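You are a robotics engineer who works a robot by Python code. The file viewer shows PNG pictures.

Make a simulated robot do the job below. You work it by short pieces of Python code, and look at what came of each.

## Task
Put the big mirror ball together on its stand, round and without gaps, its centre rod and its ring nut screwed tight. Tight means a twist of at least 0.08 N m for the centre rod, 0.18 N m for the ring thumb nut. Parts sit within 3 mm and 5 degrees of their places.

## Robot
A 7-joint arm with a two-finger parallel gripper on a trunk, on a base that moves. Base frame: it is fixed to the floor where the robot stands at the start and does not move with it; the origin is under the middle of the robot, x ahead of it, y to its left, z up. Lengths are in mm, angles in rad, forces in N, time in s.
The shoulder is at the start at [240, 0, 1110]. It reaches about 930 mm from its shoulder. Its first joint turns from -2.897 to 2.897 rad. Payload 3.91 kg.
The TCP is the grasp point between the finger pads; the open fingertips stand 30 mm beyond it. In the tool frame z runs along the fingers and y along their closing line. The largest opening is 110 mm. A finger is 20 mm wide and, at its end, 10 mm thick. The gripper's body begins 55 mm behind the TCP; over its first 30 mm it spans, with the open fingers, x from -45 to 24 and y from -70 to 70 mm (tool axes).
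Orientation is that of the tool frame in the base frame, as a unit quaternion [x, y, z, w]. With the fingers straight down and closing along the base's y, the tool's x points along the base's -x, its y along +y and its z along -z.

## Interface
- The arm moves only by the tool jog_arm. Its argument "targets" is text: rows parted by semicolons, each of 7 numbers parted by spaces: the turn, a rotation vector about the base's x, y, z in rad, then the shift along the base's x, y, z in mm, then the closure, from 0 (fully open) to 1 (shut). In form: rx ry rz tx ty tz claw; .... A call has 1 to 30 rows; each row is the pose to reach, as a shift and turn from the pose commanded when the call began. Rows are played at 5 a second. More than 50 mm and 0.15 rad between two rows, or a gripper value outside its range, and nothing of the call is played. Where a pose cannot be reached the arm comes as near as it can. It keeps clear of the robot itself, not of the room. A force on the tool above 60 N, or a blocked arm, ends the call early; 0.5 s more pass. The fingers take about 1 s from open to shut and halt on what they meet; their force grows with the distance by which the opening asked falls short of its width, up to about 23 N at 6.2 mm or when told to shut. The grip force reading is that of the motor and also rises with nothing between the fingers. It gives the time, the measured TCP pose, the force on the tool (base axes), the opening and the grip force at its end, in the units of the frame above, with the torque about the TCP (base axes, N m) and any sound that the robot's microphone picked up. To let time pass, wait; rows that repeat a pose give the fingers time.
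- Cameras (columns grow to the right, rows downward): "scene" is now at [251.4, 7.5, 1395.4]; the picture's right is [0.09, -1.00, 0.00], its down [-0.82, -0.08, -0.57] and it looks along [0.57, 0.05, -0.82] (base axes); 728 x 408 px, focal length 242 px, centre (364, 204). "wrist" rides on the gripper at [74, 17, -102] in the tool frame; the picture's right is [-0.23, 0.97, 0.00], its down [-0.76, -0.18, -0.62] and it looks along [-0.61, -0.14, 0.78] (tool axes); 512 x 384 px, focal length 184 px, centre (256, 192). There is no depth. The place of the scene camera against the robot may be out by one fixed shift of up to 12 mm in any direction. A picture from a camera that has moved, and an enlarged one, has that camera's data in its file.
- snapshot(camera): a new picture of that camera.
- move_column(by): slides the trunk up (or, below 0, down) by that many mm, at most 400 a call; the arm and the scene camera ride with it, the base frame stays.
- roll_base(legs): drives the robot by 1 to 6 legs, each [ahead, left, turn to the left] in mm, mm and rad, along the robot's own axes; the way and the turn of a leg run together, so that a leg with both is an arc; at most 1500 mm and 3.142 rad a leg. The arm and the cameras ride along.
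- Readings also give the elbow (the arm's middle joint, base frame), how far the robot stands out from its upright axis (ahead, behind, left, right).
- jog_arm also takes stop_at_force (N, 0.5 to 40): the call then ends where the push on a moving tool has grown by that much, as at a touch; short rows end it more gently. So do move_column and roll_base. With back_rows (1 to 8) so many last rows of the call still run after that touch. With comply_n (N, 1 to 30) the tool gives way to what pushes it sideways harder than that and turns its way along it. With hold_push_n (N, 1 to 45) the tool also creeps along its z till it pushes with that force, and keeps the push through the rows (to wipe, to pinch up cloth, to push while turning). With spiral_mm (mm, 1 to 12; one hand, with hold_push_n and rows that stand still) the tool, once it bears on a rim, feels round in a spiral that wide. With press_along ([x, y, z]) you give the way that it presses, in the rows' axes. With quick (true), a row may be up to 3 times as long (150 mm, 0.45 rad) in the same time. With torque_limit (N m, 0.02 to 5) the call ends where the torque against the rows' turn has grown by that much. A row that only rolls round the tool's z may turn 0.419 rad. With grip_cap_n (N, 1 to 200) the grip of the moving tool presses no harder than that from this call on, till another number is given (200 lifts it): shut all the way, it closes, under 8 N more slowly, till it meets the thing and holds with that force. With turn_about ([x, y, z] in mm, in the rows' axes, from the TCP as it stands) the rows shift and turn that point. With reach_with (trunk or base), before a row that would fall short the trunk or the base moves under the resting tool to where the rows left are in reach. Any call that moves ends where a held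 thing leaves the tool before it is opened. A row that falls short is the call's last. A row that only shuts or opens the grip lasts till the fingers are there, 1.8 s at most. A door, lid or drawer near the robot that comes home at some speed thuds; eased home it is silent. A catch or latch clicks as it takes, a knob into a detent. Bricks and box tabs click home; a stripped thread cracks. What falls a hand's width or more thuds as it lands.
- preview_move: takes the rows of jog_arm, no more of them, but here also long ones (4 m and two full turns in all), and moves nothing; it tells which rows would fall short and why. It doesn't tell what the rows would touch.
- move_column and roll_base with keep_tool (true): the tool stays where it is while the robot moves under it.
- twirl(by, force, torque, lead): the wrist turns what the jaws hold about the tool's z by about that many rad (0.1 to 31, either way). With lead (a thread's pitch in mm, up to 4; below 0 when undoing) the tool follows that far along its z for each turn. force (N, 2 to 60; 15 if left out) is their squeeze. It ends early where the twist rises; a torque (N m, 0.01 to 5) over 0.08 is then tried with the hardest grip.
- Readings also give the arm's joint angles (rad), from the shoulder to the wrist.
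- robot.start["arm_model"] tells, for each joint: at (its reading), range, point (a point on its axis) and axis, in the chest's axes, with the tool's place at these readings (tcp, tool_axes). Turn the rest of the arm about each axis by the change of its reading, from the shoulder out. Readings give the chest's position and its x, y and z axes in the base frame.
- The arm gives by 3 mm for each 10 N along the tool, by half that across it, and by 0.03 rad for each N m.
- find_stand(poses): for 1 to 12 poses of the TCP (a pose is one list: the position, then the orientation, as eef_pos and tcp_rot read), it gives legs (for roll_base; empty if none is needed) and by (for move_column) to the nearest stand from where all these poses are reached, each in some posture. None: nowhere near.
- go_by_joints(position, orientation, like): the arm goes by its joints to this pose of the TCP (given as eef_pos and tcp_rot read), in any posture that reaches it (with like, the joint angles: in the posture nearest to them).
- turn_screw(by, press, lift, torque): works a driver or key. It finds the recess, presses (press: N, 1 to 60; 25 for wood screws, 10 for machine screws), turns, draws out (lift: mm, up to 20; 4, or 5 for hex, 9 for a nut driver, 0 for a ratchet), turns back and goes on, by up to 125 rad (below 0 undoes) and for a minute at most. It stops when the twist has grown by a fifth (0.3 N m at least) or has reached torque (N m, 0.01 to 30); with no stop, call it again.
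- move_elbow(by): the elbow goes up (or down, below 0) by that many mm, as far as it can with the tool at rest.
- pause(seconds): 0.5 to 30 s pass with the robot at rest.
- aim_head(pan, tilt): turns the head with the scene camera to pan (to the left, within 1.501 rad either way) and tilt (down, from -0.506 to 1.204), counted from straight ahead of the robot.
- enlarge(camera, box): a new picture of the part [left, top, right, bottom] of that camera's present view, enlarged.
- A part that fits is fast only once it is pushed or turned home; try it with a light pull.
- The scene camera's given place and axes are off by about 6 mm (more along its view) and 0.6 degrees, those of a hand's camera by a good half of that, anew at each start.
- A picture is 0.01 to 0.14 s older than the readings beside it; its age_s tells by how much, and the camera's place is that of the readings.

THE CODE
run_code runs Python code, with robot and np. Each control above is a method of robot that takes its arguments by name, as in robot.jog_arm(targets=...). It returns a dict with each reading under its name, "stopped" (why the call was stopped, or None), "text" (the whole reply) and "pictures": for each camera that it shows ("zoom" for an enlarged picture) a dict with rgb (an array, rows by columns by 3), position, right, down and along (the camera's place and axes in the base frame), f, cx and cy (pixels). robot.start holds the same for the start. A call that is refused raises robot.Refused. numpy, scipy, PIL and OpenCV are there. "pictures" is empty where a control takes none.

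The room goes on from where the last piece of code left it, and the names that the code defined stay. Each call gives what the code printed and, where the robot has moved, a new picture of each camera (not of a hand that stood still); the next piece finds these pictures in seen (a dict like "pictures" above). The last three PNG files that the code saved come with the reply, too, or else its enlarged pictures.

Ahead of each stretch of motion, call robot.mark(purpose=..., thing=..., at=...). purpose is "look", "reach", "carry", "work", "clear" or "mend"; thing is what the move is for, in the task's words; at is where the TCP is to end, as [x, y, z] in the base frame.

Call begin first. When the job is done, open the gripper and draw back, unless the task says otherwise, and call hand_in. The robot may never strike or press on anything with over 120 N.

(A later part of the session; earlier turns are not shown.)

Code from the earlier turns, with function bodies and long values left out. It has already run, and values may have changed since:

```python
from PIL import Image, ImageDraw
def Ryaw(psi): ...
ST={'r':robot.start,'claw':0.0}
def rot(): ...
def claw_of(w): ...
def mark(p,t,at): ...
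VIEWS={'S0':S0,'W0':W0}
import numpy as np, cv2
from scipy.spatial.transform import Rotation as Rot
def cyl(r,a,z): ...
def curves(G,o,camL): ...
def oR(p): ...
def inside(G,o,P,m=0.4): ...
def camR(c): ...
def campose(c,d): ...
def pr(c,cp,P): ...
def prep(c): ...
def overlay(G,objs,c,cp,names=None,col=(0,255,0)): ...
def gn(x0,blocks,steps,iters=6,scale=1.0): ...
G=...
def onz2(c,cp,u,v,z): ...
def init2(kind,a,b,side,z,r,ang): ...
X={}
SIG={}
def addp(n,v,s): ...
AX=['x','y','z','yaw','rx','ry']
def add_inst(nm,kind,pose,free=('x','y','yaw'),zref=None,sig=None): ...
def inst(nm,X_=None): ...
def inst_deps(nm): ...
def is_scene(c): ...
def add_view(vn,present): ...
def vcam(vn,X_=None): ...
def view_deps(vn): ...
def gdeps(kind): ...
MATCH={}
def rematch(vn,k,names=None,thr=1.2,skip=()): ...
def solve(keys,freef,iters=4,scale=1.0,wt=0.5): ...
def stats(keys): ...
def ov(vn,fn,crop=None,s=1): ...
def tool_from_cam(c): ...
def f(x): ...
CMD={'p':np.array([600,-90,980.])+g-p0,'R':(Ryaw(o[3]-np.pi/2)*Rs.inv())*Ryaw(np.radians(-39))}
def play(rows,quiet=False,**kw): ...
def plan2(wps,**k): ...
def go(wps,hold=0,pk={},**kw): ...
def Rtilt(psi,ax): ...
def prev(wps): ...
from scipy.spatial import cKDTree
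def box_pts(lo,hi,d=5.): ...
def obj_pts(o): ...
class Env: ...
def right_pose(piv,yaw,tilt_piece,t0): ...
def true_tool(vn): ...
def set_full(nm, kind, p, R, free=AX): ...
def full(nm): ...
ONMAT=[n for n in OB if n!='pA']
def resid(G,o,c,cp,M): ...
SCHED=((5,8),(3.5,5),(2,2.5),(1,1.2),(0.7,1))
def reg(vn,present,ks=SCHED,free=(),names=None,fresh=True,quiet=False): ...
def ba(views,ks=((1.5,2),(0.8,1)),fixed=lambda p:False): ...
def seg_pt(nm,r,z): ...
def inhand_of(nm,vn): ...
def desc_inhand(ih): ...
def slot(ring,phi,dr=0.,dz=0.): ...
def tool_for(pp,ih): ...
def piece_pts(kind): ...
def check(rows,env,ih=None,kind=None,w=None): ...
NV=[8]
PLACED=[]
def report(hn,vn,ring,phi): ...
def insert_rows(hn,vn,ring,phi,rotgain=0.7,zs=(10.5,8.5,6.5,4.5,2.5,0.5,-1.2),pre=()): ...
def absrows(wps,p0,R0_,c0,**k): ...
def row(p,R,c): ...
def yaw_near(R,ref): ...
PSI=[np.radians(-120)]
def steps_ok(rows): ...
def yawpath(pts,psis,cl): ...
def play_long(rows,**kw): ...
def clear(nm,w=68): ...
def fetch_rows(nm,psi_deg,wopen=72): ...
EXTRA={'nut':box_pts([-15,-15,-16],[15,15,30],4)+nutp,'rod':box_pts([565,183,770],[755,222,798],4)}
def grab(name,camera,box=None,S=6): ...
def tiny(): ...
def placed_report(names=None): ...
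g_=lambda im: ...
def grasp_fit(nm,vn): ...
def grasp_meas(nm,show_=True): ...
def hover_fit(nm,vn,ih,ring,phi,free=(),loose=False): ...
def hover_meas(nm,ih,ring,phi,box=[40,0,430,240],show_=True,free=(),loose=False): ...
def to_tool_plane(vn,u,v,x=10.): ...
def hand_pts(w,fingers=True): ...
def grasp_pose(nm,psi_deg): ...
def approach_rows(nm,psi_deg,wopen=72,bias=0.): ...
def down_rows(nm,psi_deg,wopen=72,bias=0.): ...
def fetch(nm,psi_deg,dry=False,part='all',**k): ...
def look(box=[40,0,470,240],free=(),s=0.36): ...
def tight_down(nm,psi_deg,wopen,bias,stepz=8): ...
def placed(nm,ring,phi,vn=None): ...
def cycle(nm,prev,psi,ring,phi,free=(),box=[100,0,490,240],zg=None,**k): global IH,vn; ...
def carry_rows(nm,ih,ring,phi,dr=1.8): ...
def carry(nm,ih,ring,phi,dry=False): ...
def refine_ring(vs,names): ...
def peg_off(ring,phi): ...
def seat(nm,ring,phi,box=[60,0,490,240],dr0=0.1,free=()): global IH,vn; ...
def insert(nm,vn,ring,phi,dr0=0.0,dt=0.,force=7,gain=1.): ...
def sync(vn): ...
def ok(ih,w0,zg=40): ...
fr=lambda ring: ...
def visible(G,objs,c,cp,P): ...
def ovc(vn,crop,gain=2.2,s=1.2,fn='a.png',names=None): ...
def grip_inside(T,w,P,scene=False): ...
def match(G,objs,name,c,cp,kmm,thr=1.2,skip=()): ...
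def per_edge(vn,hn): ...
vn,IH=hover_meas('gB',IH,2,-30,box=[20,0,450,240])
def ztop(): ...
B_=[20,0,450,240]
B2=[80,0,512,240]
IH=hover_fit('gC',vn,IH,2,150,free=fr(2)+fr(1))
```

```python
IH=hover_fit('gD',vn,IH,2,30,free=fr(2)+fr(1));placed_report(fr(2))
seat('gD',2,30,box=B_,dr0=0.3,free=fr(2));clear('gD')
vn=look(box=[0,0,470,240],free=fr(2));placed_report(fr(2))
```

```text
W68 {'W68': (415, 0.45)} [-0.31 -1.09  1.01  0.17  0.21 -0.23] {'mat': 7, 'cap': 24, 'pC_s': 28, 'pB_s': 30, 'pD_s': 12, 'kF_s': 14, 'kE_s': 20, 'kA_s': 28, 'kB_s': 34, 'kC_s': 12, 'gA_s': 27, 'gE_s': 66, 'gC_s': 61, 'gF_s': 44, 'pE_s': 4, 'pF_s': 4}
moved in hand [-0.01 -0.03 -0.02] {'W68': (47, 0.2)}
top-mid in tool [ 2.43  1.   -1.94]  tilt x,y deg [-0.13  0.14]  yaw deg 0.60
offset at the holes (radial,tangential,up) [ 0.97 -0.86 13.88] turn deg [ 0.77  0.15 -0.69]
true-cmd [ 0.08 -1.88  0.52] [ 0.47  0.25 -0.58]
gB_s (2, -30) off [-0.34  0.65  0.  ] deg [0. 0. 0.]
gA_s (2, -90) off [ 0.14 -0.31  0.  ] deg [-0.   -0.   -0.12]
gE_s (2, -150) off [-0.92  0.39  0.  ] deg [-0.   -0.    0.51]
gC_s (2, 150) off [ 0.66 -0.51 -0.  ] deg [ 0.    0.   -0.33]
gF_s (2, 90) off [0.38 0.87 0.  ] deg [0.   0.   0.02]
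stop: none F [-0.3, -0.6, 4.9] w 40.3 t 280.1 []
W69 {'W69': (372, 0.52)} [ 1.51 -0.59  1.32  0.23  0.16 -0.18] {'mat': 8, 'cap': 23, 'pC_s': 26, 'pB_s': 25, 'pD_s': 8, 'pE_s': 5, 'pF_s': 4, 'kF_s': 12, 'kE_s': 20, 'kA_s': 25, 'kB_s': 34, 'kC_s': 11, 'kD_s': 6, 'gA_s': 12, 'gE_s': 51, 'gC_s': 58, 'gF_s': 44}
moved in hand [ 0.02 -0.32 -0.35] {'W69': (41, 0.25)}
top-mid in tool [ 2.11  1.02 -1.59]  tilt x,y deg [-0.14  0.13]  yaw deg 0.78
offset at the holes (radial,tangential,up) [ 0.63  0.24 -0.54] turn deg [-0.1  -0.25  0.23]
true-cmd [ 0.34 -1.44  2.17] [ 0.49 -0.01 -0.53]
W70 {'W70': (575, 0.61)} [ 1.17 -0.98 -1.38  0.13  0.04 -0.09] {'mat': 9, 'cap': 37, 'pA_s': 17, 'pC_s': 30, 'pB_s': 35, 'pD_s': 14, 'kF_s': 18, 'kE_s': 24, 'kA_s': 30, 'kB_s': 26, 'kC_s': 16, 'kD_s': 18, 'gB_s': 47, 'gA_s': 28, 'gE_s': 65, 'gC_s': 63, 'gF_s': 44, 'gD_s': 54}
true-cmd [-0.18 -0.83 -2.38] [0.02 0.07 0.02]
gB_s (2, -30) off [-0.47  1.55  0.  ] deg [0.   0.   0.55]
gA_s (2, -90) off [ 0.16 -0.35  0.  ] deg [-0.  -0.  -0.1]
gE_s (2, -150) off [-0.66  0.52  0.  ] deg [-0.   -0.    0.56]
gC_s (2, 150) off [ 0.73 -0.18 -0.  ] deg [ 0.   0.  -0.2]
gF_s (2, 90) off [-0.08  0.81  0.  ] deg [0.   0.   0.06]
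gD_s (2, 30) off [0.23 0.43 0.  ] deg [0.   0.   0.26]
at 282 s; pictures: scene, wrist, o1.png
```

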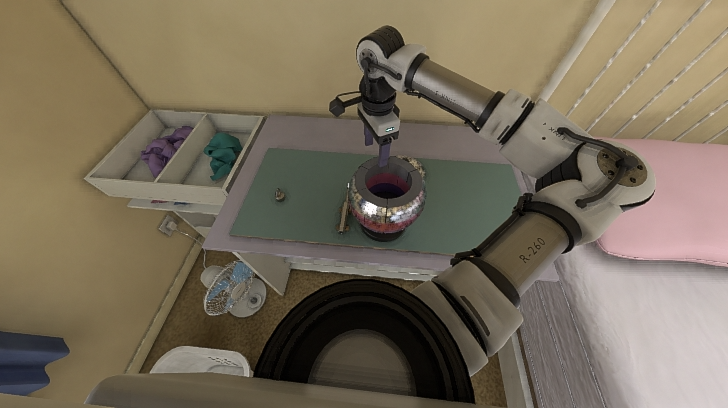

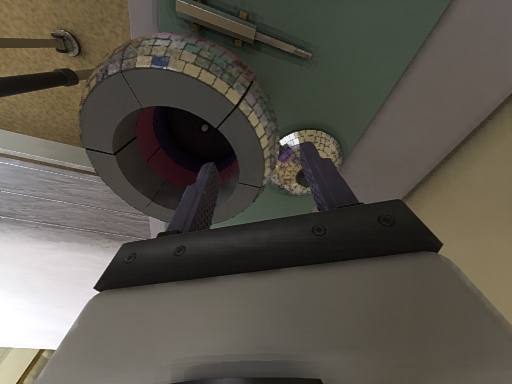

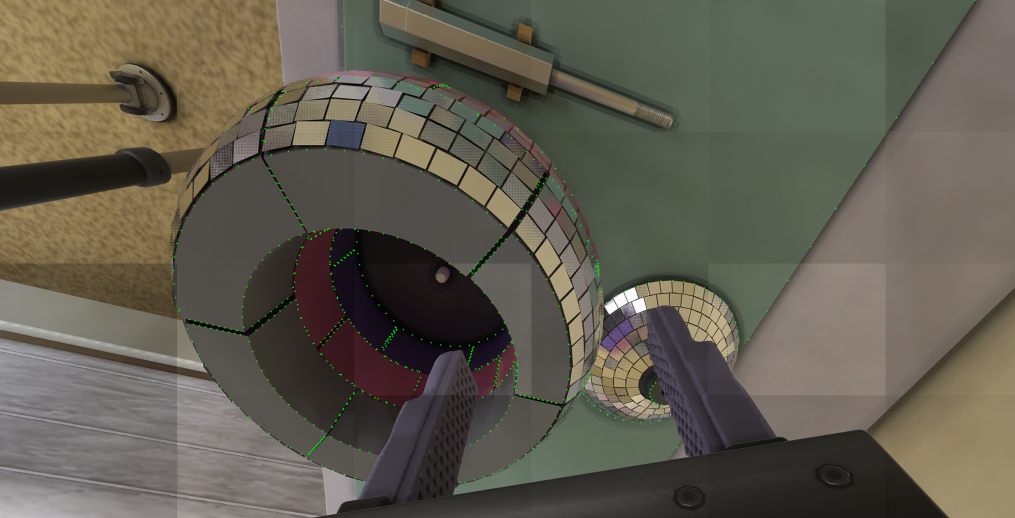

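```python
def tri2(obs):
    A=np.zeros((3,3));b=np.zeros(3);L=[]
    for vn_,u,v in obs:
        c=VIEWS[vn_];cp=vcam(vn_);d=cp[1]@np.array([(u-c['cx'])/c['f'],(v-c['cy'])/c['f'],1]);d/=np.linalg.norm(d);M=np.eye(3)-np.outer(d,d);A+=M;b+=M@cp[0];L.append((cp[0],d))
    P=np.linalg.solve(A,b);return P,np.array([np.linalg.norm(np.cross(P-o_,d)) for o_,d in L])
k=1/0.36
print('tip',tri2([('W37',609*k,300*k),('W21',650*k,186*k),('W20',262*k,222*k),('S1',810,314),('W70',674*k,121*k)]))
print('shoulder',tri2([('W37',535*k,196*k),('W21',640*k,362*k),('W20',391*k,260*k),('W70',553*k,76*k)]))
print('hole',tri2([('S1',732,609),('W0',1306,359),('W20',530*k,300*k)]))
print('stud top',tri2([('S1',988,442),('W0',1052,636),('W8',501/.6,622/.6),('W20',458*k,63*k),('W26',543*k,294*k),('W18',294*k,374*k)]))
def crop(vn_,P,h=150,s=1.):
    c=VIEWS[vn_];u=pr(c,vcam(vn_),np.array([P],float))[0][0].astype(int);im=cv2.copyMakeBorder(c['rgb'],h,h,h,h,cv2.BORDER_CONSTANT)
    im=im[max(u[1],0):max(u[1],0)+2*h,max(u[0],0):max(u[0],0)+2*h]
    return cv2.resize((255*(im/255.)**0.7).astype(np.uint8),(300,300),interpolation=cv2.INTER_CUBIC)
st=inst('stand')['pose'][:3]
Image.fromarray(np.vstack([np.hstack([crop('W8',st+[0,0,6],70),crop('W40',st+[0,0,6],70),crop('W0',[570,203,790],50),crop('S1',[570,203,790],50)]),np.hstack([crop('W21',[681,416,795],130),crop('W26',[681,416,795],170),crop('W0',[681,416,795],90),crop('S1',[681,416,795],70)])])).save('a.png')
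```

```text
tip (array([754.49, 205.03, 784.27]), array([1.72, 0.71, 0.58, 1.5 , 0.96]))
shoulder (array([670.91, 204.61, 782.9 ]), array([0.86, 0.14, 0.2 , 0.75]))
hole (array([570.06, 204.17, 784.15]), array([1.34, 0.28, 1.28]))
stud top (array([629.8 ,  86.21, 852.76]), array([0.9 , 0.18, 0.28, 0.43, 0.2 , 0.79]))
at 282 s; pictures: a.png
```

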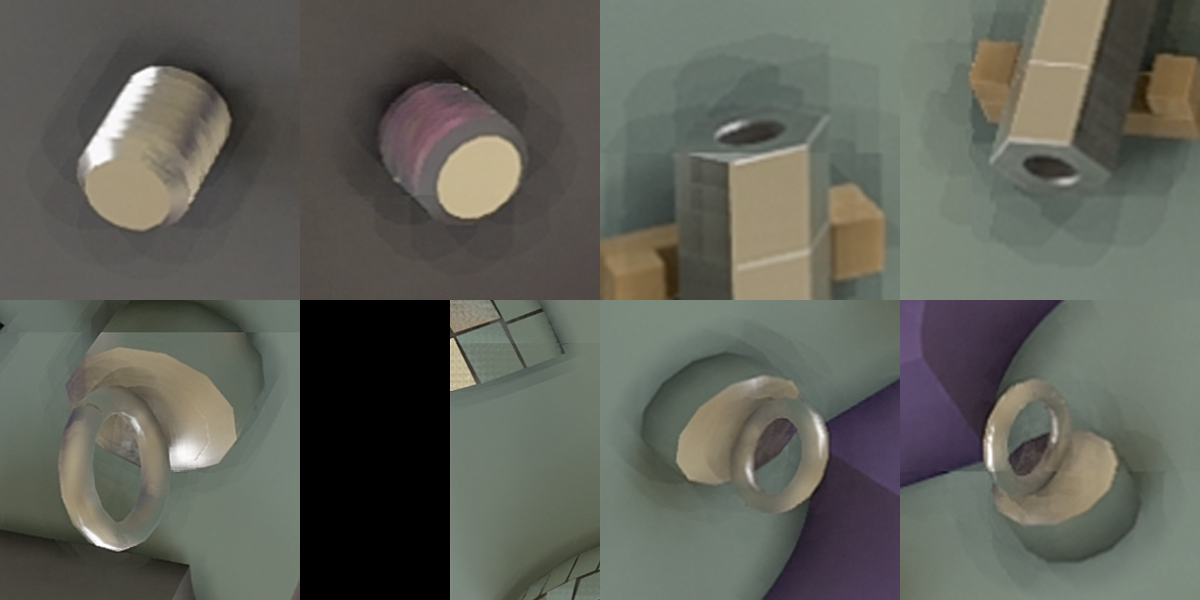

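```python
curves0=curves;inside0=inside
def curves(G,o,camL):
    k=o['kind'];out=[]
    if k=='rod':
        rc=G['rod_af']/np.sqrt(3);Lh,L,rs=G['rod_lh'],G['rod_l'],G['rod_rs']
        for i in range(6):
            a,b=cyl(rc,(i+.5)*np.pi/3,0),cyl(rc,(i+1.5)*np.pi/3,0)
            out.append((lambda t,a=a:a+np.outer(3+t*(Lh-6),[0,0,1]),12,'hex'))
            out.append((lambda t,a=a,b=b:a+np.outer(t,b-a),3,'hex0'))
            out.append((lambda t,a=a,b=b:a+np.outer(t,b-a)+[0,0,Lh],3,'hex1'))
        a0=np.arctan2(camL[1],camL[0]);da=np.arccos(min(4/np.hypot(camL[0],camL[1]),.99))
        for s in(-1,1): out.append((lambda t,s=s:cyl(rs,a0+s*da,Lh+3+t*(L-Lh-6)),14,'shaft'))
        out.append((lambda t:cyl(3.1,a0+np.pi+(t-.5)*1.6,L),3,'tip'))
        return out
    if k=='stud':
        out.append((lambda t:cyl(G['stud_rt'],t*2*np.pi,G['stud_h']),12,'top'));return out
    return curves0(G,o,camL)
def inside(G,o,P,m=0.4):
    if o['kind']=='rod':
        p=o['pose'];L=(P-p[:3])@oR(p);z=L[...,2];r=np.hypot(L[...,0],L[...,1])
        hx=np.max([np.abs(L[...,0]*np.cos(a)+L[...,1]*np.sin(a)) for a in(0,np.pi/3,2*np.pi/3)],0)
        return ((z>.1)&(z<G['rod_lh']-.1)&(hx<G['rod_af']/2-.1))|((z>0)&(z<G['rod_l']-1)&(r<G['rod_rs']-.3))
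    return inside0(G,o,P,m)
vsrc=visible
def visible(G,objs,c,cp,P):
    v=vsrc(G,{n:o for n,o in objs.items() if o['kind'] not in('rod','stud')},c,cp,P)
    for o in objs.values():
        if o['kind']=='rod':
            d=cp[0]-P;D=np.linalg.norm(d,axis=1);d/=D[:,None];s=np.r_[np.arange(1,20,.7),np.arange(20,330,2.5)]
            v&=~(inside(G,o,P[:,None]+d[:,None]*s[None,:,None])&(s[None]<D[:,None])).any(1)
    return v
for k_,v_,s_ in[('rod_af',17,1),('rod_lh',101,2),('rod_l',185,2),('rod_rs',4,.3),('stud_rt',3.1,.3),('stud_h',10,1)]: G[k_]=v_;addp(k_,v_,s_)
add_inst('rod','rod',[570,204.3,784,0,0,np.pi/2],AX,sig=dict(yaw=.03,rx=.03,ry=.03))
add_inst('stud','stud',inst('stand')['pose'],('x','y'),['stand.z'])
RV=['W0','S1','W8','W10','W20','W21','W37','W38','W65','W68','W70','W51']
for v in RV: VIEWS[v]['present']=[n for n in VIEWS[v]['present'] if n not in('rod','stud')]+['rod','stud']
for k_,sc in[(2.5,4),(1.5,2.5),(1,1.5),(0.7,1)]:
    for v in RV: rematch(v,k_,['rod','stud'])
    keys=[q for q in MATCH if q[1] in('rod','stud')];sd=solve(keys,lambda p:p.startswith('rod') or p.startswith('stud'),scale=sc)
print(stats(keys));print({k:round(X[k],2) for k in G if k[:3] in('rod','stu')});p,R=full('rod');print(p,R.apply([0,0,1]).round(4).tolist(),R.apply([1,0,0]),inst('stud')['pose'],inst('stand')['pose'])
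ovc('W37',(1000,0,1800,900),gain=1.6,s=0.6,names=['rod'])
```

```text
{'W0': (112, 0.58), 'S1': (112, 0.62), 'W8': (66, 0.25), 'W10': (89, 0.58), 'W20': (101, 0.6), 'W21': (52, 0.37), 'W37': (102, 0.58), 'W38': (100, 0.54), 'W65': (74, 1.03), 'W68': (99, 1.59), 'W70': (106, 1.02), 'W51': (78, 0.4)}
{'rod_af': np.float64(17.33), 'rod_lh': np.float64(99.97), 'rod_l': np.float64(184.43), 'rod_rs': np.float64(3.86), 'stud_rt': np.float64(2.96), 'stud_h': np.float64(11.84)}
[569.59 204.29 785.06] [1.0, 0.0004, -0.0016] [-0.   -0.01 -1.  ] [629.63  86.39 843.31   0.     0.     0.  ] [629.53  86.46 843.31   0.     0.     0.  ]
at 282 s; pictures: a.png
```

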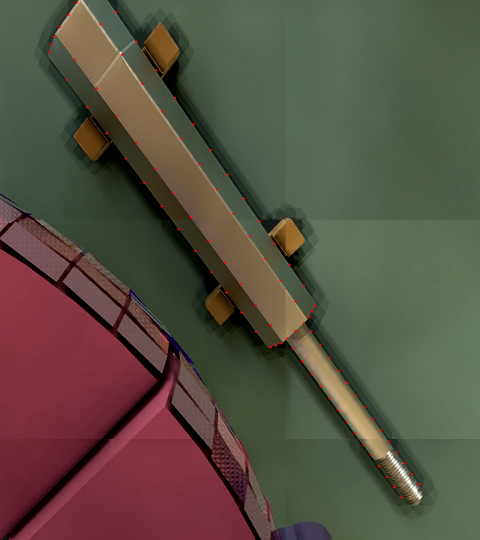

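```python
sync('W70');CMD['p']=CMD['p']+[0,0,1.0]
EXTRA.pop('rod');env=Env(ONMAT+PLACED,EXTRA)
def Rlean(beta): return Rot.from_rotvec([0,np.radians(beta),0])*Ryaw(np.pi)
rp,rR=full('rod');Cg=rp+rR.apply([0,0,163])
for beta in(30,35,38):
    Rg=Rlean(beta);pg=Cg-Rg.apply([0,0,21]);H=Rg.apply(hand_pts(30))+pg
    print(beta,Rg.apply([0,0,1]),pg,env.clr(H),'low',H[:,2].min()-X['zm'],'cam low',(Rg.apply([114,0,-92])+pg)[2]-X['zm'])
    prev([([745,200,1010],Ryaw(np.radians(-130)),.7),(pg+Rg.apply([0,0,-70]),Rg,.7),(pg,Rg,.7),([700,260,900],Rlean(beta-45),.7),([740-21*np.cos(np.radians(beta)),290,935+21*np.sin(np.radians(beta))],Rlean(beta-90),.7)])
tiny()
```

```text
30 [-0.5   0.   -0.87] [743.09 204.35 802.99] (15.9, 'pF_s') low 2.9412111760475455 cam low 57.462335841533445
every row is in reach
35 [-0.57  0.   -0.82] [744.64 204.35 802.  ] (22.8, 'pF_s') low 2.6741804074915763 cam low 43.777932474528825
every row is in reach
38 [-0.62  0.   -0.79] [745.52 204.35 801.35] (27.1, 'pF_s') low 2.5647429245681224 cam low 35.4612721843265
every row is in reach
at 282 s; pictures: scene, wrist
```

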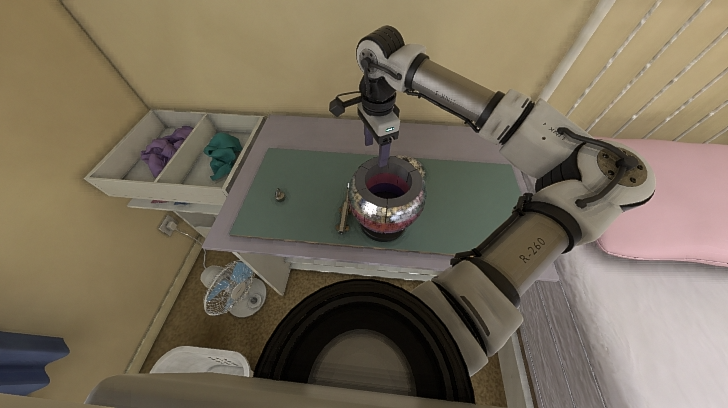

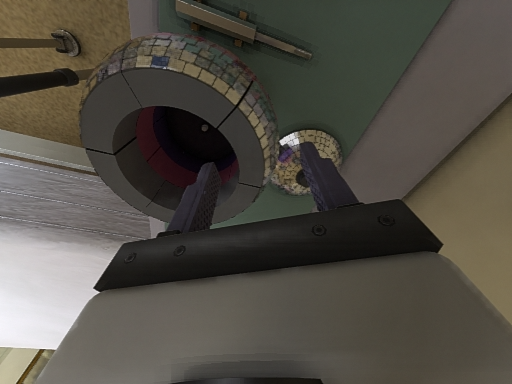

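```python
AM=robot.start['arm_model']
def fk(r):
    q=np.array(r['joint angles'])-AM['at'];R=np.eye(3);t=np.zeros(3);out=[]
    for i in range(7):
        P=np.array(AM['point'][i]);out.append(R@P+t);Ri=Rot.from_rotvec(np.array(AM['axis'][i])/np.linalg.norm(AM['axis'][i])*q[i]).as_matrix()
        t=t+R@(P-Ri@P);R=R@Ri
    out.append(R@np.array(AM['tcp'])+t);return np.array(out)+r['chest position']
def arm_gap(r=None):
    J=fk(r or ST['r']);B=np.concatenate([obj_pts(inst(n)) for n in fr(2)]);tr=cKDTree(B);o_=[]
    for a,b in[(1,3),(3,4),(4,5)]: o_.append(round(tr.query(np.linspace(J[a],J[b],30))[0].min()))
    print('axis-to-ball: upper arm, elbow, forearm',o_,'elbow',J[3].round(0),'wrist',J[5].round(0))
beta=35;Rg=Rlean(beta);pg=Cg-Rg.apply([0,0,20.5]);pre=pg+Rg.apply([0,0,-45])
c=CMD['p']
wp=[([765,185,1005],Rot.from_rotvec([0,np.radians(8),0])*Ryaw(np.radians(-120)),claw_of(50)),(pg+Rg.apply([0,0,-95]),Rg,claw_of(32)),(pre,Rg,claw_of(32))]
rows=plan2(wp,step=36,astep=0.14);cl=check(rows,env);print([a[0] for a in cl])
mark('reach','centre rod',pg);r=play(rows+[rows[-1]]);PSI[0]=-np.pi;arm_gap()
ONMAT+=['rod'];vn=look(box=[60,0,490,240],s=0.3)
```

```text
[16.4, 15.5, 15.4, 16.1, 22.4, 33.9, 44.5, 53.8, inf, inf, inf, inf, inf, inf, inf, inf, 53.3, 44.5]
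t 286.5 pos [769.8, 206.7, 840.6] yaw -179.91 zaxis [-0.5775, 0.0038, -0.8164] F [-0.8, 0.9, -0.6] M [-0.03, 0.0, 0.02] w 32.4 g 0.1 stop None
   q [0.34, 1.534, -1.878, 1.005, -1.065, 1.787, 0.641] elbow [587.8, 18.3, 1102.0] chest [139.9, 109.8, 1126.5] {"joints allow a turn about the tool's z of": [2.618, -3.665]}
   meas-cmd [-0.36  2.35  2.15] [ 0.22  0.28 -0.07]
axis-to-ball: upper arm, elbow, forearm [139, 112, 103] elbow [ 590.   22. 1103.] wrist [ 887.  205. 1008.]
W71 {'W71': (159, 0.56)} [ 0.81 -0.6   0.56 -0.12 -0.08 -0.03] {'stand': 26, 'mat': 22, 'cap': 9, 'rod': 102}
true-cmd [-0.48 -0.07  2.23] [0.12 0.14 0.  ]
at 287 s; pictures: scene, wrist, o1.png
```

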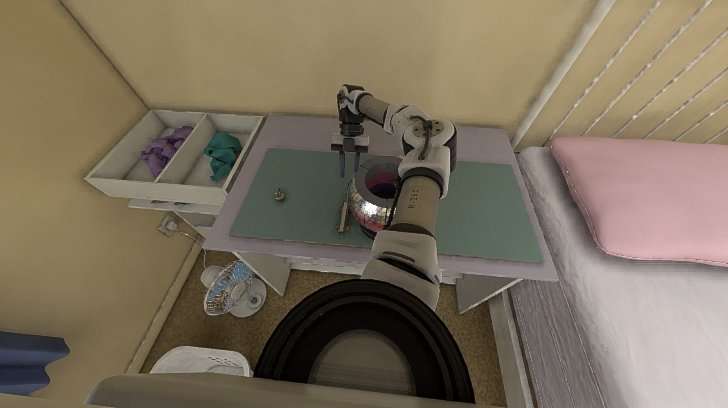

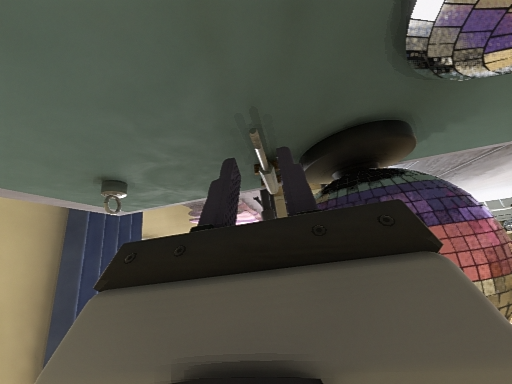

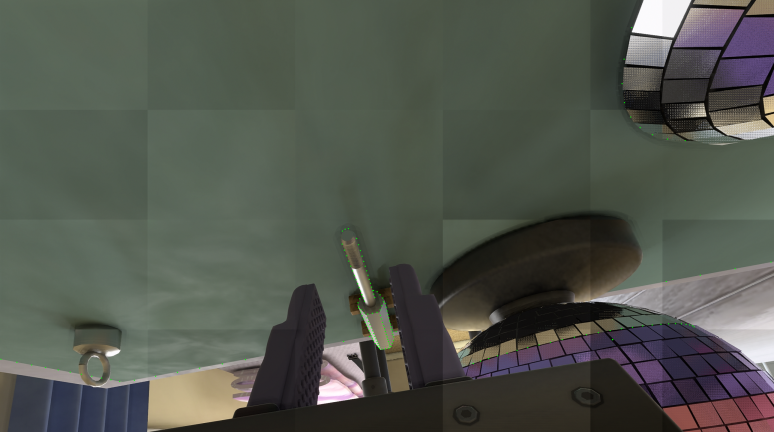

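```python
tp,tR=true_tool(vn);CMD['p']=tp-[0,0,1.0];CMD['R']=tR
mark('reach','centre rod',pg)
r=go([(pg,Rg,claw_of(28))],pk=dict(step=10),stop_at_force=5)
if not r['stopped']:
    r=play([[0,0,0,0,0,0,claw_of(14)],[0,0,0,0,0,0,1]],grip_cap_n=200)
arm_gap()
def rod_meas(pose,ks=SCHED,box=[100,40,440,240],crop_=None,env_=True):
    global vn
    vn='W%d'%NV[0];NV[0]+=1;c=grab(vn,'wrist',box);hn='rod@'+vn
    base=[n for n in ONMAT+PLACED if n!='rod'];set_full(hn,'rod',*pose(tool_from_cam(c)));add_view(vn,base+[hn])
    if env_: reg(vn,None,names=base,fresh=False)
    set_full(hn,'rod',*pose(true_tool(vn)));SIG[hn+'.yaw']=0.05
    for k_,sc in ks:
        rematch(vn,k_,[hn]);sd=solve([(vn,hn)],lambda p:p.startswith(hn+'.'),scale=sc,wt=1)
    ih=inhand_of(hn,vn);p,R=full(hn);a=ih[1].apply([0,0,1])
    print(stats([(vn,hn)]),'world end',p,'axis',R.apply([0,0,1]).round(4).tolist());print('in tool: tip',ih[0]+a*X['rod_l'],'end',ih[0],'axis',a.round(4).tolist(),{k[-3:]:round(float(v),3) for k,v in sd.items()})
    return ih
ONMAT.remove('rod')
IH=rod_meas(lambda T:full('rod'));ovc(vn,(600,400,1300,1100),gain=1.8,s=0.8,names=['rod@'+vn])
```

```text
t 288.8 pos [743.8, 206.4, 800.6] yaw -179.82 zaxis [-0.5791, 0.0013, -0.8153] F [0.0, -1.0, 0.5] M [0.04, 0.01, 0.02] w 28.5 g 0.0 stop None
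   q [0.387, 1.489, -1.908, 1.107, -1.094, 1.71, 0.679] elbow [583.8, 7.3, 1086.4] chest [139.9, 109.8, 1126.5] {"joints allow a turn about the tool's z of": [2.443, -3.665]}
   meas-cmd [-0.55  2.05 -0.99] [0.14 0.38 0.07]
t 289.9 pos [743.7, 208.2, 800.0] yaw -179.82 zaxis [-0.5791, 0.0013, -0.8153] F [0.5, 0.4, 0.2] M [-0.03, 0.02, 0.01] w 7.6 g 23.4 stop None
   q [0.386, 1.489, -1.908, 1.107, -1.094, 1.71, 0.679] elbow [581.3, 8.9, 1083.5] chest [139.9, 109.8, 1126.5] {'mean force': [0.06, -0.31, 0.21], "joints allow a turn about the tool's z of": [2.443, -3.665]}
   meas-cmd [-0.65  3.85 -1.59] [0.14 0.38 0.07]
axis-to-ball: upper arm, elbow, forearm [123, 86, 70] elbow [ 584.    6. 1085.] wrist [863. 204. 969.]
W72 {'W72': (11, 1.47)} [ 0.12  0.06 -0.24 -0.15 -0.08 -0.07] {'mat': 11}
{'W72': (19, 0.34)} world end [573.57 205.66 785.13] axis [0.9999, -0.0033, 0.0139]
in tool: tip [18.8   0.62  3.36] end [-130.31   -0.39  111.9 ] axis [0.8085, 0.0055, -0.5885] {'2.x': 2.823, '2.y': 0.364, '2.z': 0.604, 'yaw': 0.038, '.rx': 0.003, '.ry': 0.009}
at 290 s; pictures: scene, wrist, a.png
```

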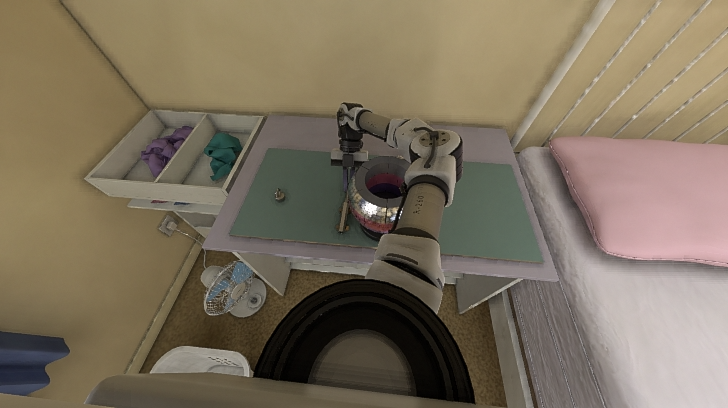

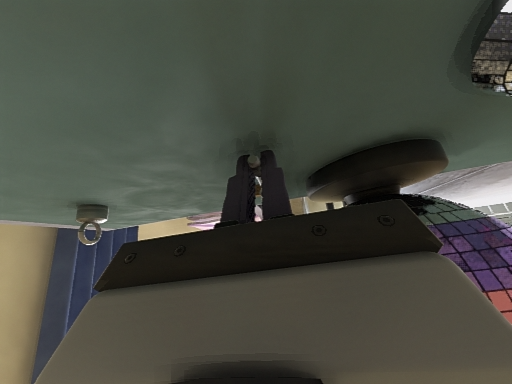

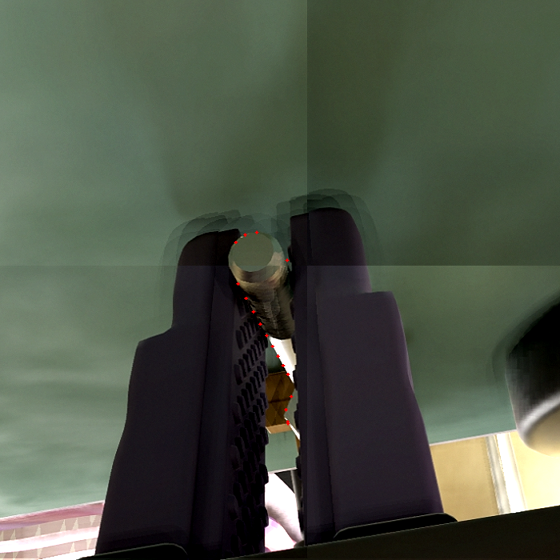

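```python
tp,tR=tool_from_cam(VIEWS[vn]);tp=CMD['p']+[0,0,-0.5];tR=rot()
IHr=(tR.inv().apply(rp-tp),tR.inv()*rR);print(IHr[0],IHr[1].apply([0,0,1]))
REF=VIEWS[vn]['rgb'].copy()
def rod_tool(E,th): 
    R=Rot.from_rotvec([0,-np.radians(th),0])*rR;return tool_for((np.array(E,float),R),IHr)
def rod_rows(seq,p0,R0_):
    return [list((Q*R0_.inv()).as_rotvec())+list(q-p0)+[1] for q,Q in[rod_tool(E,th) for E,th in seq]]
seq=[(rp+d,th) for d,th in[([0,0,2],2),([1,0,7],6),([4,0,14],12),([9,3,22],19),([17,11,28],26),([28,22,32],33),([41,35,34],40),([55,47,35],47),([68,57,35],53),([76,62,35],56)]]
rows=rod_rows(seq,tp,tR);print(steps_ok(rows),[a[0] for a in check(rows,env,w=8)])
SPOT=np.array([740,290,X['zm']])
mark('carry','centre rod',rod_tool(SPOT,90)[0])
r=play(rows+[rows[-1]]*2);arm_gap();print(r.get('mean force'))
c=grab('Wa','wrist',[100,40,440,240]);g_=lambda im:np.clip((im[560:1120,780:1140].astype(float)-20)*2,0,255).astype(np.uint8)
Image.fromarray(np.hstack([g_(REF),g_(c['rgb'])])).save('a.png')
```

```text
[-133.19   -0.12  114.27] [ 0.82  0.   -0.58]
True [18.1, 12.1, 5.7, 4.4, 11.2, 23.4, 36.6, 47.5, 54.9, 58.5]
t 292.6 pos [728.9, 271.4, 975.3] yaw -179.66 zaxis [0.3503, 0.003, -0.9366] F [0.1, -0.6, -0.8] M [0.02, -0.07, 0.0] w 7.6 g 22.9 stop None
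   q [0.635, 1.894, -1.667, 1.997, -1.672, 1.278, 1.407] elbow [539.6, -62.4, 1239.0] chest [140.3, 110.6, 1125.0] {'mean force': [0.13, -0.04, -0.63], "joints allow a turn about the tool's z of": [1.571, -4.363]}
   meas-cmd [-1.12  5.05  0.9 ] [0.05 0.49 0.36]
axis-to-ball: upper arm, elbow, forearm [271, 257, 223] elbow [ 537.  -64. 1236.] wrist [ 658.  270. 1168.]
[0.13, -0.04, -0.63]
at 293 s; pictures: scene, wrist, a.png
```

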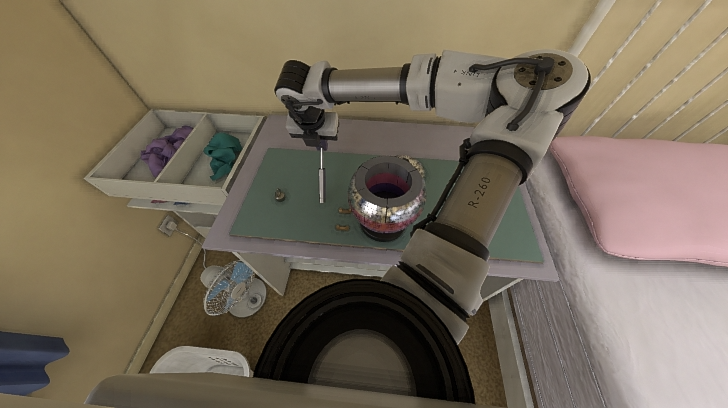

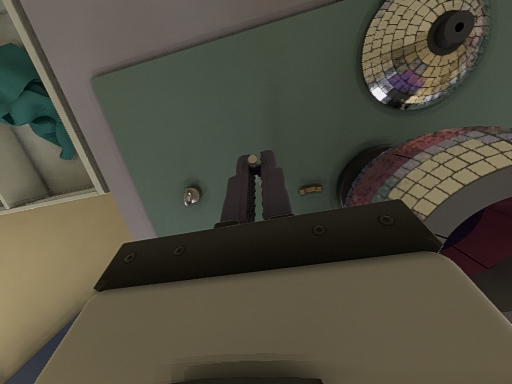

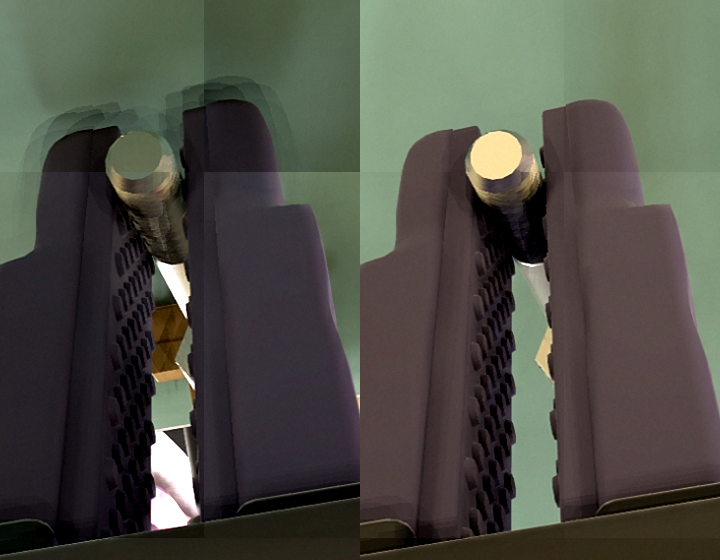

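```python
SC=grab('S6','scene',[300,130,440,250]);reg('S6',ONMAT+PLACED,ks=SCHED[1:],free=fr(2),quiet=True);placed_report(fr(2))
# keep the tool frame used for the last rows
tp1,tR1=rod_tool(*seq[-1])
seq2=[(rp+d,th) for d,th in[([84,66,34],59),([100,73,31],65),([118,79,25],71),([136,83,17],77),([152,85,9],83),([164,86,3],87.5),([170.4,85.7,-2],90),([170.4,85.7,-6],90)]]
rows=rod_rows(seq2,tp1,tR1);cl=[a[0] for a in check(rows,env,w=8)];print(steps_ok(rows),cl);assert min(cl)>15
r=play(rows+[rows[-1]]);arm_gap()
Image.fromarray(cv2.resize(SC['rgb'],None,fx=.8,fy=.8)).save('a.png')
```

```text
gB_s (2, -30) off [-0.57 -0.04  0.  ] deg [0.   0.   0.02]
gA_s (2, -90) off [ 1.05 -0.2   0.  ] deg [-0.   -0.   -0.14]
gE_s (2, -150) off [-0.06  0.48  0.  ] deg [-0.   -0.    0.26]
gC_s (2, 150) off [ 1.2   0.38 -0.  ] deg [ 0.    0.   -0.01]
gF_s (2, 90) off [0.01 1.26 0.  ] deg [0.   0.   0.25]
gD_s (2, 30) off [-0.11  0.65  0.  ] deg [0.   0.   0.02]
True [inf, inf, inf, 57.5, 51.8, 47.3, 43.6, 42.3]
t 295.0 pos [723.9, 292.1, 954.3] yaw -179.55 zaxis [0.8179, 0.0001, -0.5754] F [0.1, -0.5, -1.0] M [0.03, -0.04, -0.01] w 7.6 g 23.3 stop None
   q [0.548, 1.829, -1.866, 2.267, -2.519, 1.433, 1.946] elbow [558.0, -43.3, 1207.2] chest [140.0, 110.5, 1125.7] {"joints allow a turn about the tool's z of": [1.571, -5.236]}
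   meas-cmd [-0.06  2.05 -0.01] [-0.21  0.13  0.15]
axis-to-ball: upper arm, elbow, forearm [244, 201, 154] elbow [ 557.  -43. 1208.] wrist [ 557.  292. 1072.]
at 295 s; pictures: scene, wrist, a.png
```

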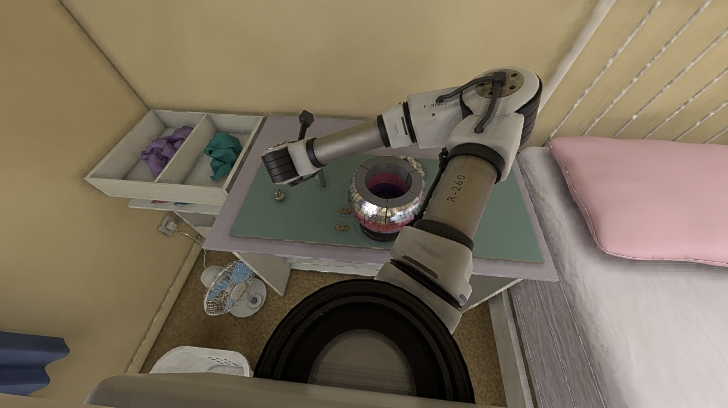

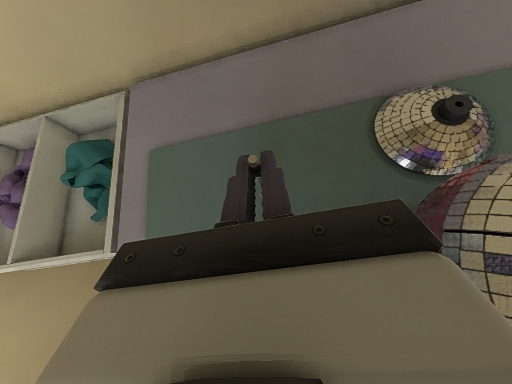

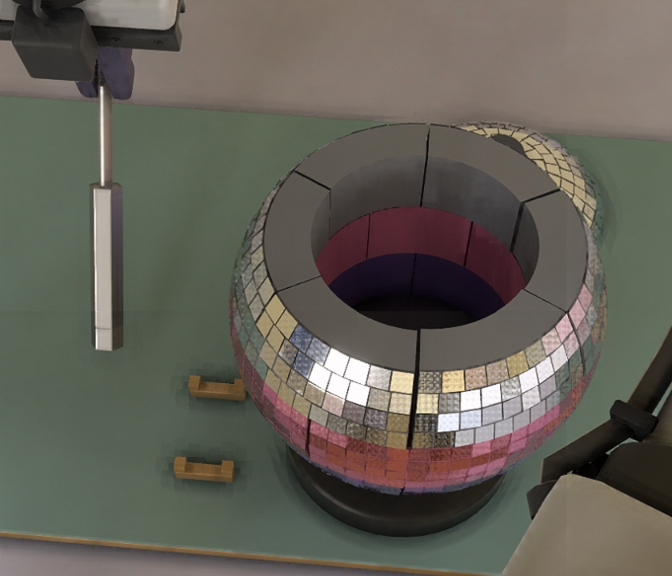

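```python
print('rod axis by the readings',(rot()*IHr[1]).apply([0,0,1]).round(4).tolist())
mark('carry','centre rod',CMD['p']+[0,0,-11])
r=play([[0,0,0,0,0,-z,1] for z in(3,6,8,9.5,11,12.2,13.4,14.6)],stop_at_force=2.5)
r=robot.enlarge(camera='scene',box=[290,150,350,200])
```

```text
rod axis by the readings [-0.0029, 0.0027, 1.0]
t 296.8 pos [723.1, 293.8, 944.4] yaw -179.38 zaxis [0.8194, 0.001, -0.5732] F [0.3, 0.3, -0.2] M [0.0, -0.04, -0.01] w 7.6 g 22.7 stop stopped in row 7: the force on the tool changed by as much as was asked; the commanded pose now lies on the row's line, as far along as the tool got
   q [0.541, 1.808, -1.888, 2.262, -2.546, 1.436, 1.955] elbow [559.7, -41.2, 1201.6] chest [139.9, 110.5, 1125.7] {"joints allow a turn about the tool's z of": [1.571, -5.236], 'stopped in row 7': "the force on the tool changed by as much as was asked; the commanded pose now lies on the row's line, as far along as the tool got"}
   meas-cmd [0. 0. 0.] [0. 0. 0.]
at 297 s; pictures: scene, wrist, 1810_zoom.png
```

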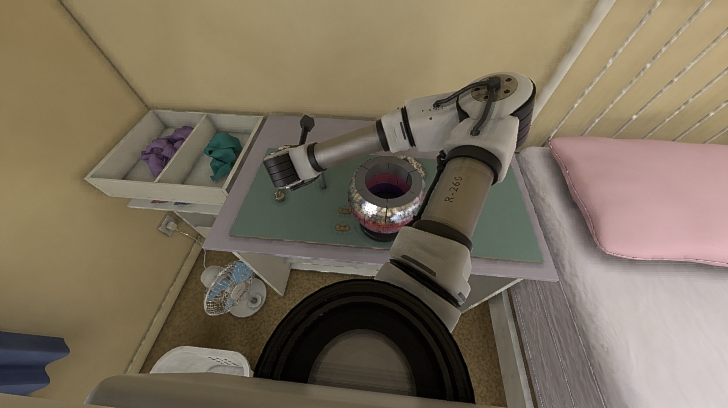

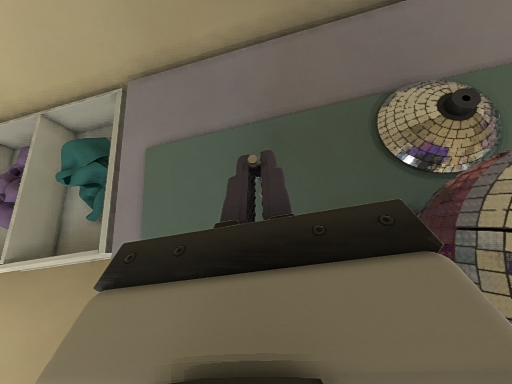

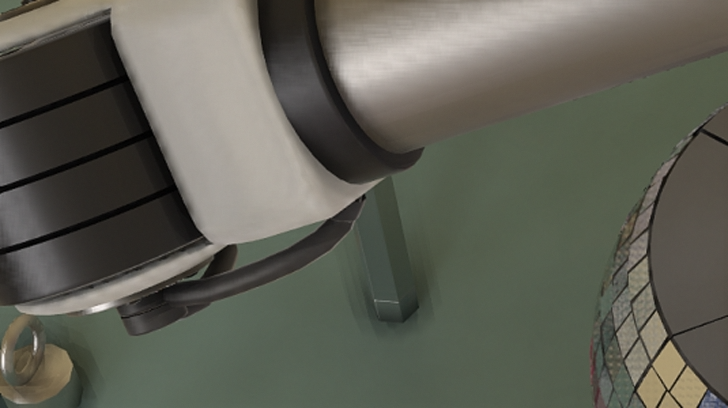

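```python
mark('clear','centre rod',CMD['p'])
r=play([[0,0,0,0,0,0,claw_of(6)],[0,0,0,0,0,0,claw_of(16)],[0,0,0,0,0,0,claw_of(30)]])
tp,tR=rot(),None
IHs=rod_meas(lambda T:(np.r_[(T[0]+T[1].apply(IHr[0]))[:2],X['zm']],Rot.from_rotvec([0,0,(T[1]*IHr[1]).as_rotvec()[2]])),box=[130,40,512,240])
ovc(vn,(500,500,1100,1200),gain=1.8,s=0.8,names=['rod@'+vn])
```

```text
t 298.0 pos [723.2, 293.8, 944.4] yaw -179.47 zaxis [0.8194, 0.0028, -0.5732] F [-0.6, 0.9, 0.5] M [0.0, 0.02, -0.01] w 29.6 g 0.0 stop None
   q [0.541, 1.808, -1.888, 2.262, -2.546, 1.436, 1.955] elbow [559.7, -41.2, 1201.6] chest [140.0, 110.5, 1125.7] {'mean force': [0.0, -0.24, 0.19], "joints allow a turn about the tool's z of": [1.571, -5.236]}
   meas-cmd [0.1 0.  0. ] [0.1  0.   0.05]
W73 {'W73': (132, 0.34)} [-0.05 -0.05 -0.72 -0.09 -0.06 -0.14] {'mat': 35, 'cap': 74, 'pF_s': 6, 'kE_s': 8, 'kD_s': 9}
{'W73': (102, 0.34)} world end [741.11 290.81 767.44] axis [-0.0049, 0.0007, 1.0]
in tool: tip [16.88  0.59  8.5 ] end [-133.97   -0.43  114.61] axis [0.8179, 0.0055, -0.5753] {'3.x': 0.14, '3.y': 0.063, '3.z': 0.658, 'yaw': 0.006, '.rx': 0.001, '.ry': 0.002}
at 298 s; pictures: scene, wrist, a.png
```

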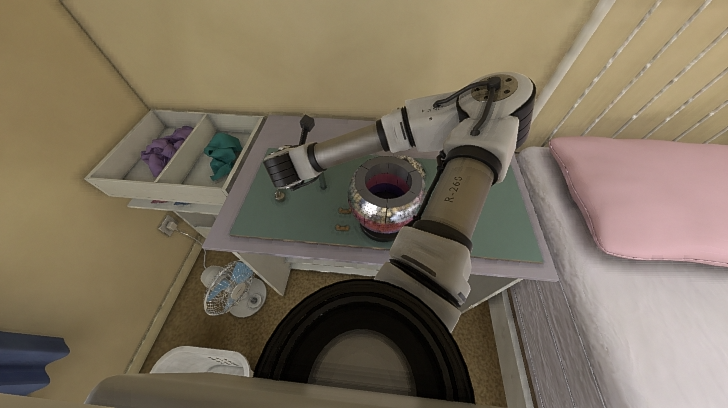

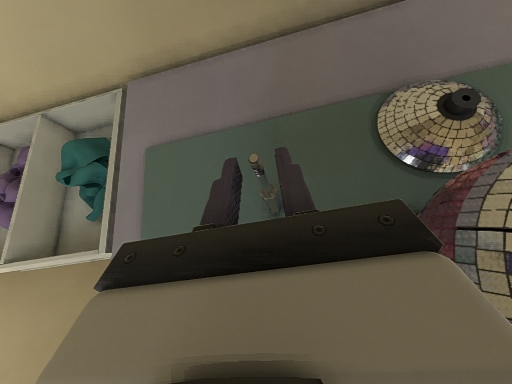

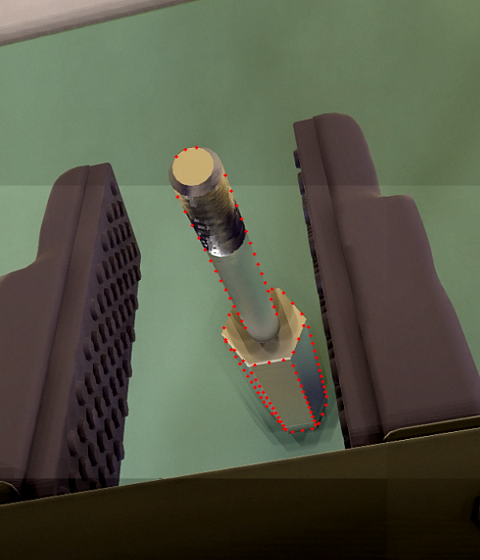

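```python
sync(vn);p,R=full('rod@'+vn);ax=(p+R.apply([0,0,150]))[:2];yw=R.as_rotvec()[2]
add_inst('rodU','rod',[ax[0],ax[1],0,yw,0,0],('x','y','yaw'),['zm'])
gp=np.r_[ax,X['zm']+184.5-15];mark('reach','centre rod',gp)
rows=plan2([(CMD['p']*0.5+gp*0.5+[0,0,6],Rlean(-27),claw_of(46)),(gp,Ryaw(np.pi),claw_of(46))],step=10,astep=0.105)
rows=[[0,0,0,0,0,0,claw_of(46)]]+rows+[rows[-1][:6]+[claw_of(30)]]
r=play(rows);arm_gap()
ONMAT.append('rodU');vn=look(box=[60,0,490,240],free=('rodU',),s=0.3);ONMAT.remove('rodU')
tp,tR=true_tool(vn);print('rod in tool',tR.inv().apply(full('rodU')[0]+[0,0,160]-tp),tR.apply([0,0,1]).round(4).tolist())
```

```text
t 301.5 pos [739.4, 293.3, 940.6] yaw -179.88 zaxis [-0.01, 0.006, -0.9999] F [0.0, 0.0, -0.4] M [0.0, 0.02, -0.01] w 29.6 g 0.1 stop None
   q [0.489, 1.717, -1.656, 1.674, -1.422, 1.47, 1.171] elbow [570.6, -24.2, 1173.1] chest [140.0, 110.5, 1125.7] {"joints allow a turn about the tool's z of": [1.92, -4.189]}
   meas-cmd [-0.97  2.39  2.9 ] [0.34 0.57 0.11]
axis-to-ball: upper arm, elbow, forearm [214, 207, 196] elbow [ 571.  -26. 1175.] wrist [ 743.  291. 1144.]
W74 {'W74': (197, 0.4)} [ 0.81 -1.53 -0.73 -0.04 -0.1   0.16] {'mat': 32, 'cap': 12, 'rodU': 100, 'pE_s': 12, 'pF_s': 25, 'kE_s': 9, 'kD_s': 7}
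true-cmd [ 0.44 -0.62  1.29] [0.29 0.49 0.14]
rod in tool [-0.34  0.39 10.79] [-0.0085, 0.005, -1.0]
at 302 s; pictures: scene, wrist, o1.png
```

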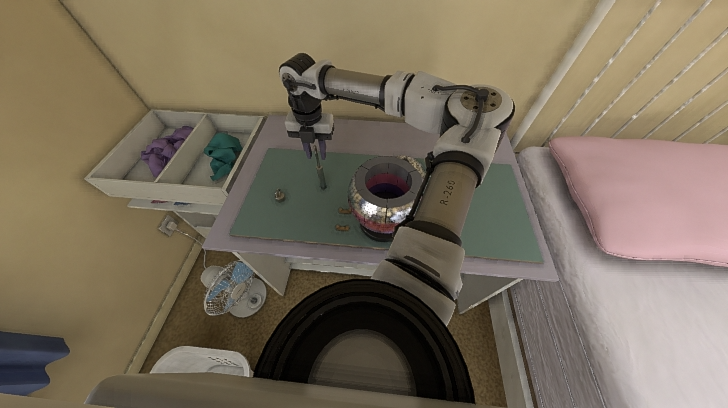

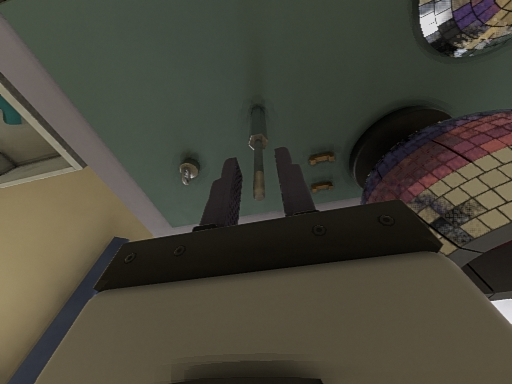

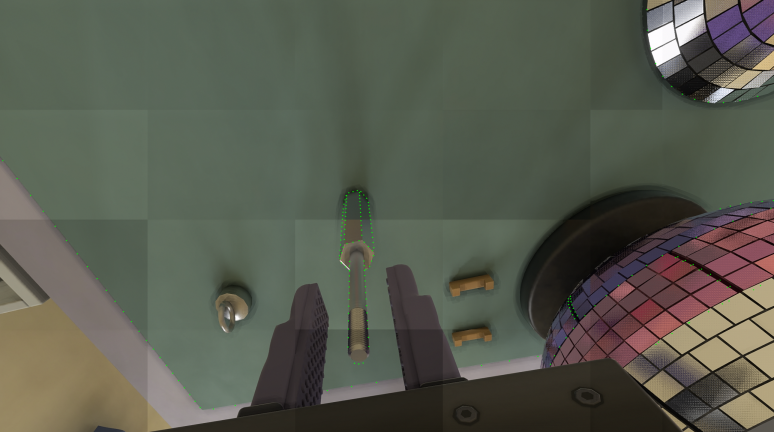

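```python
sync(vn);ax=full('rodU')[0][:2]
gp=np.r_[ax,X['zm']+184.5-16]
rows=[row(gp,Ryaw(np.pi),claw_of(w_)) for w_ in(20,13)]+[row(gp,Ryaw(np.pi),1)]
r=play(rows,grip_cap_n=200)
IH=rod_meas(lambda T:full('rodU'),box=[60,0,490,240])
```

```text
t 302.6 pos [739.7, 292.3, 936.1] yaw 179.66 zaxis [0.0, 0.0, -1.0] F [0.4, -0.2, 0.2] M [-0.02, 0.0, 0.01] w 7.4 g 22.7 stop None
   q [0.49, 1.719, -1.663, 1.682, -1.433, 1.466, 1.187] elbow [570.9, -28.1, 1175.5] chest [140.0, 110.4, 1125.7] {'mean force': [-0.03, 0.28, 0.14], "joints allow a turn about the tool's z of": [1.92, -4.189]}
   meas-cmd [-0.68  2.34 -0.6 ] [ 0.    0.   -0.34]
W75 {'W75': (97, 0.67)} [ 1.2   0.15 -0.34 -0.04  0.07  0.24] {'mat': 32, 'cap': 12, 'pE_s': 11, 'pF_s': 25, 'kE_s': 10, 'kD_s': 7}
{'W75': (81, 0.31)} world end [739.06 289.52 767.33] axis [0.0088, 0.0002, 1.0]
in tool: tip [  0.05  -0.11 -14.63] end [ -1.26  -0.67 169.8 ] axis [0.0071, 0.0031, -1.0] {'5.x': 0.129, '5.y': 0.064, '5.z': 0.482, 'yaw': 0.006, '.rx': 0.001, '.ry': 0.002}
at 303 s; pictures: scene, wrist, 1882_zoom.png, 1883_zoom.png, 1884_zoom.png
```

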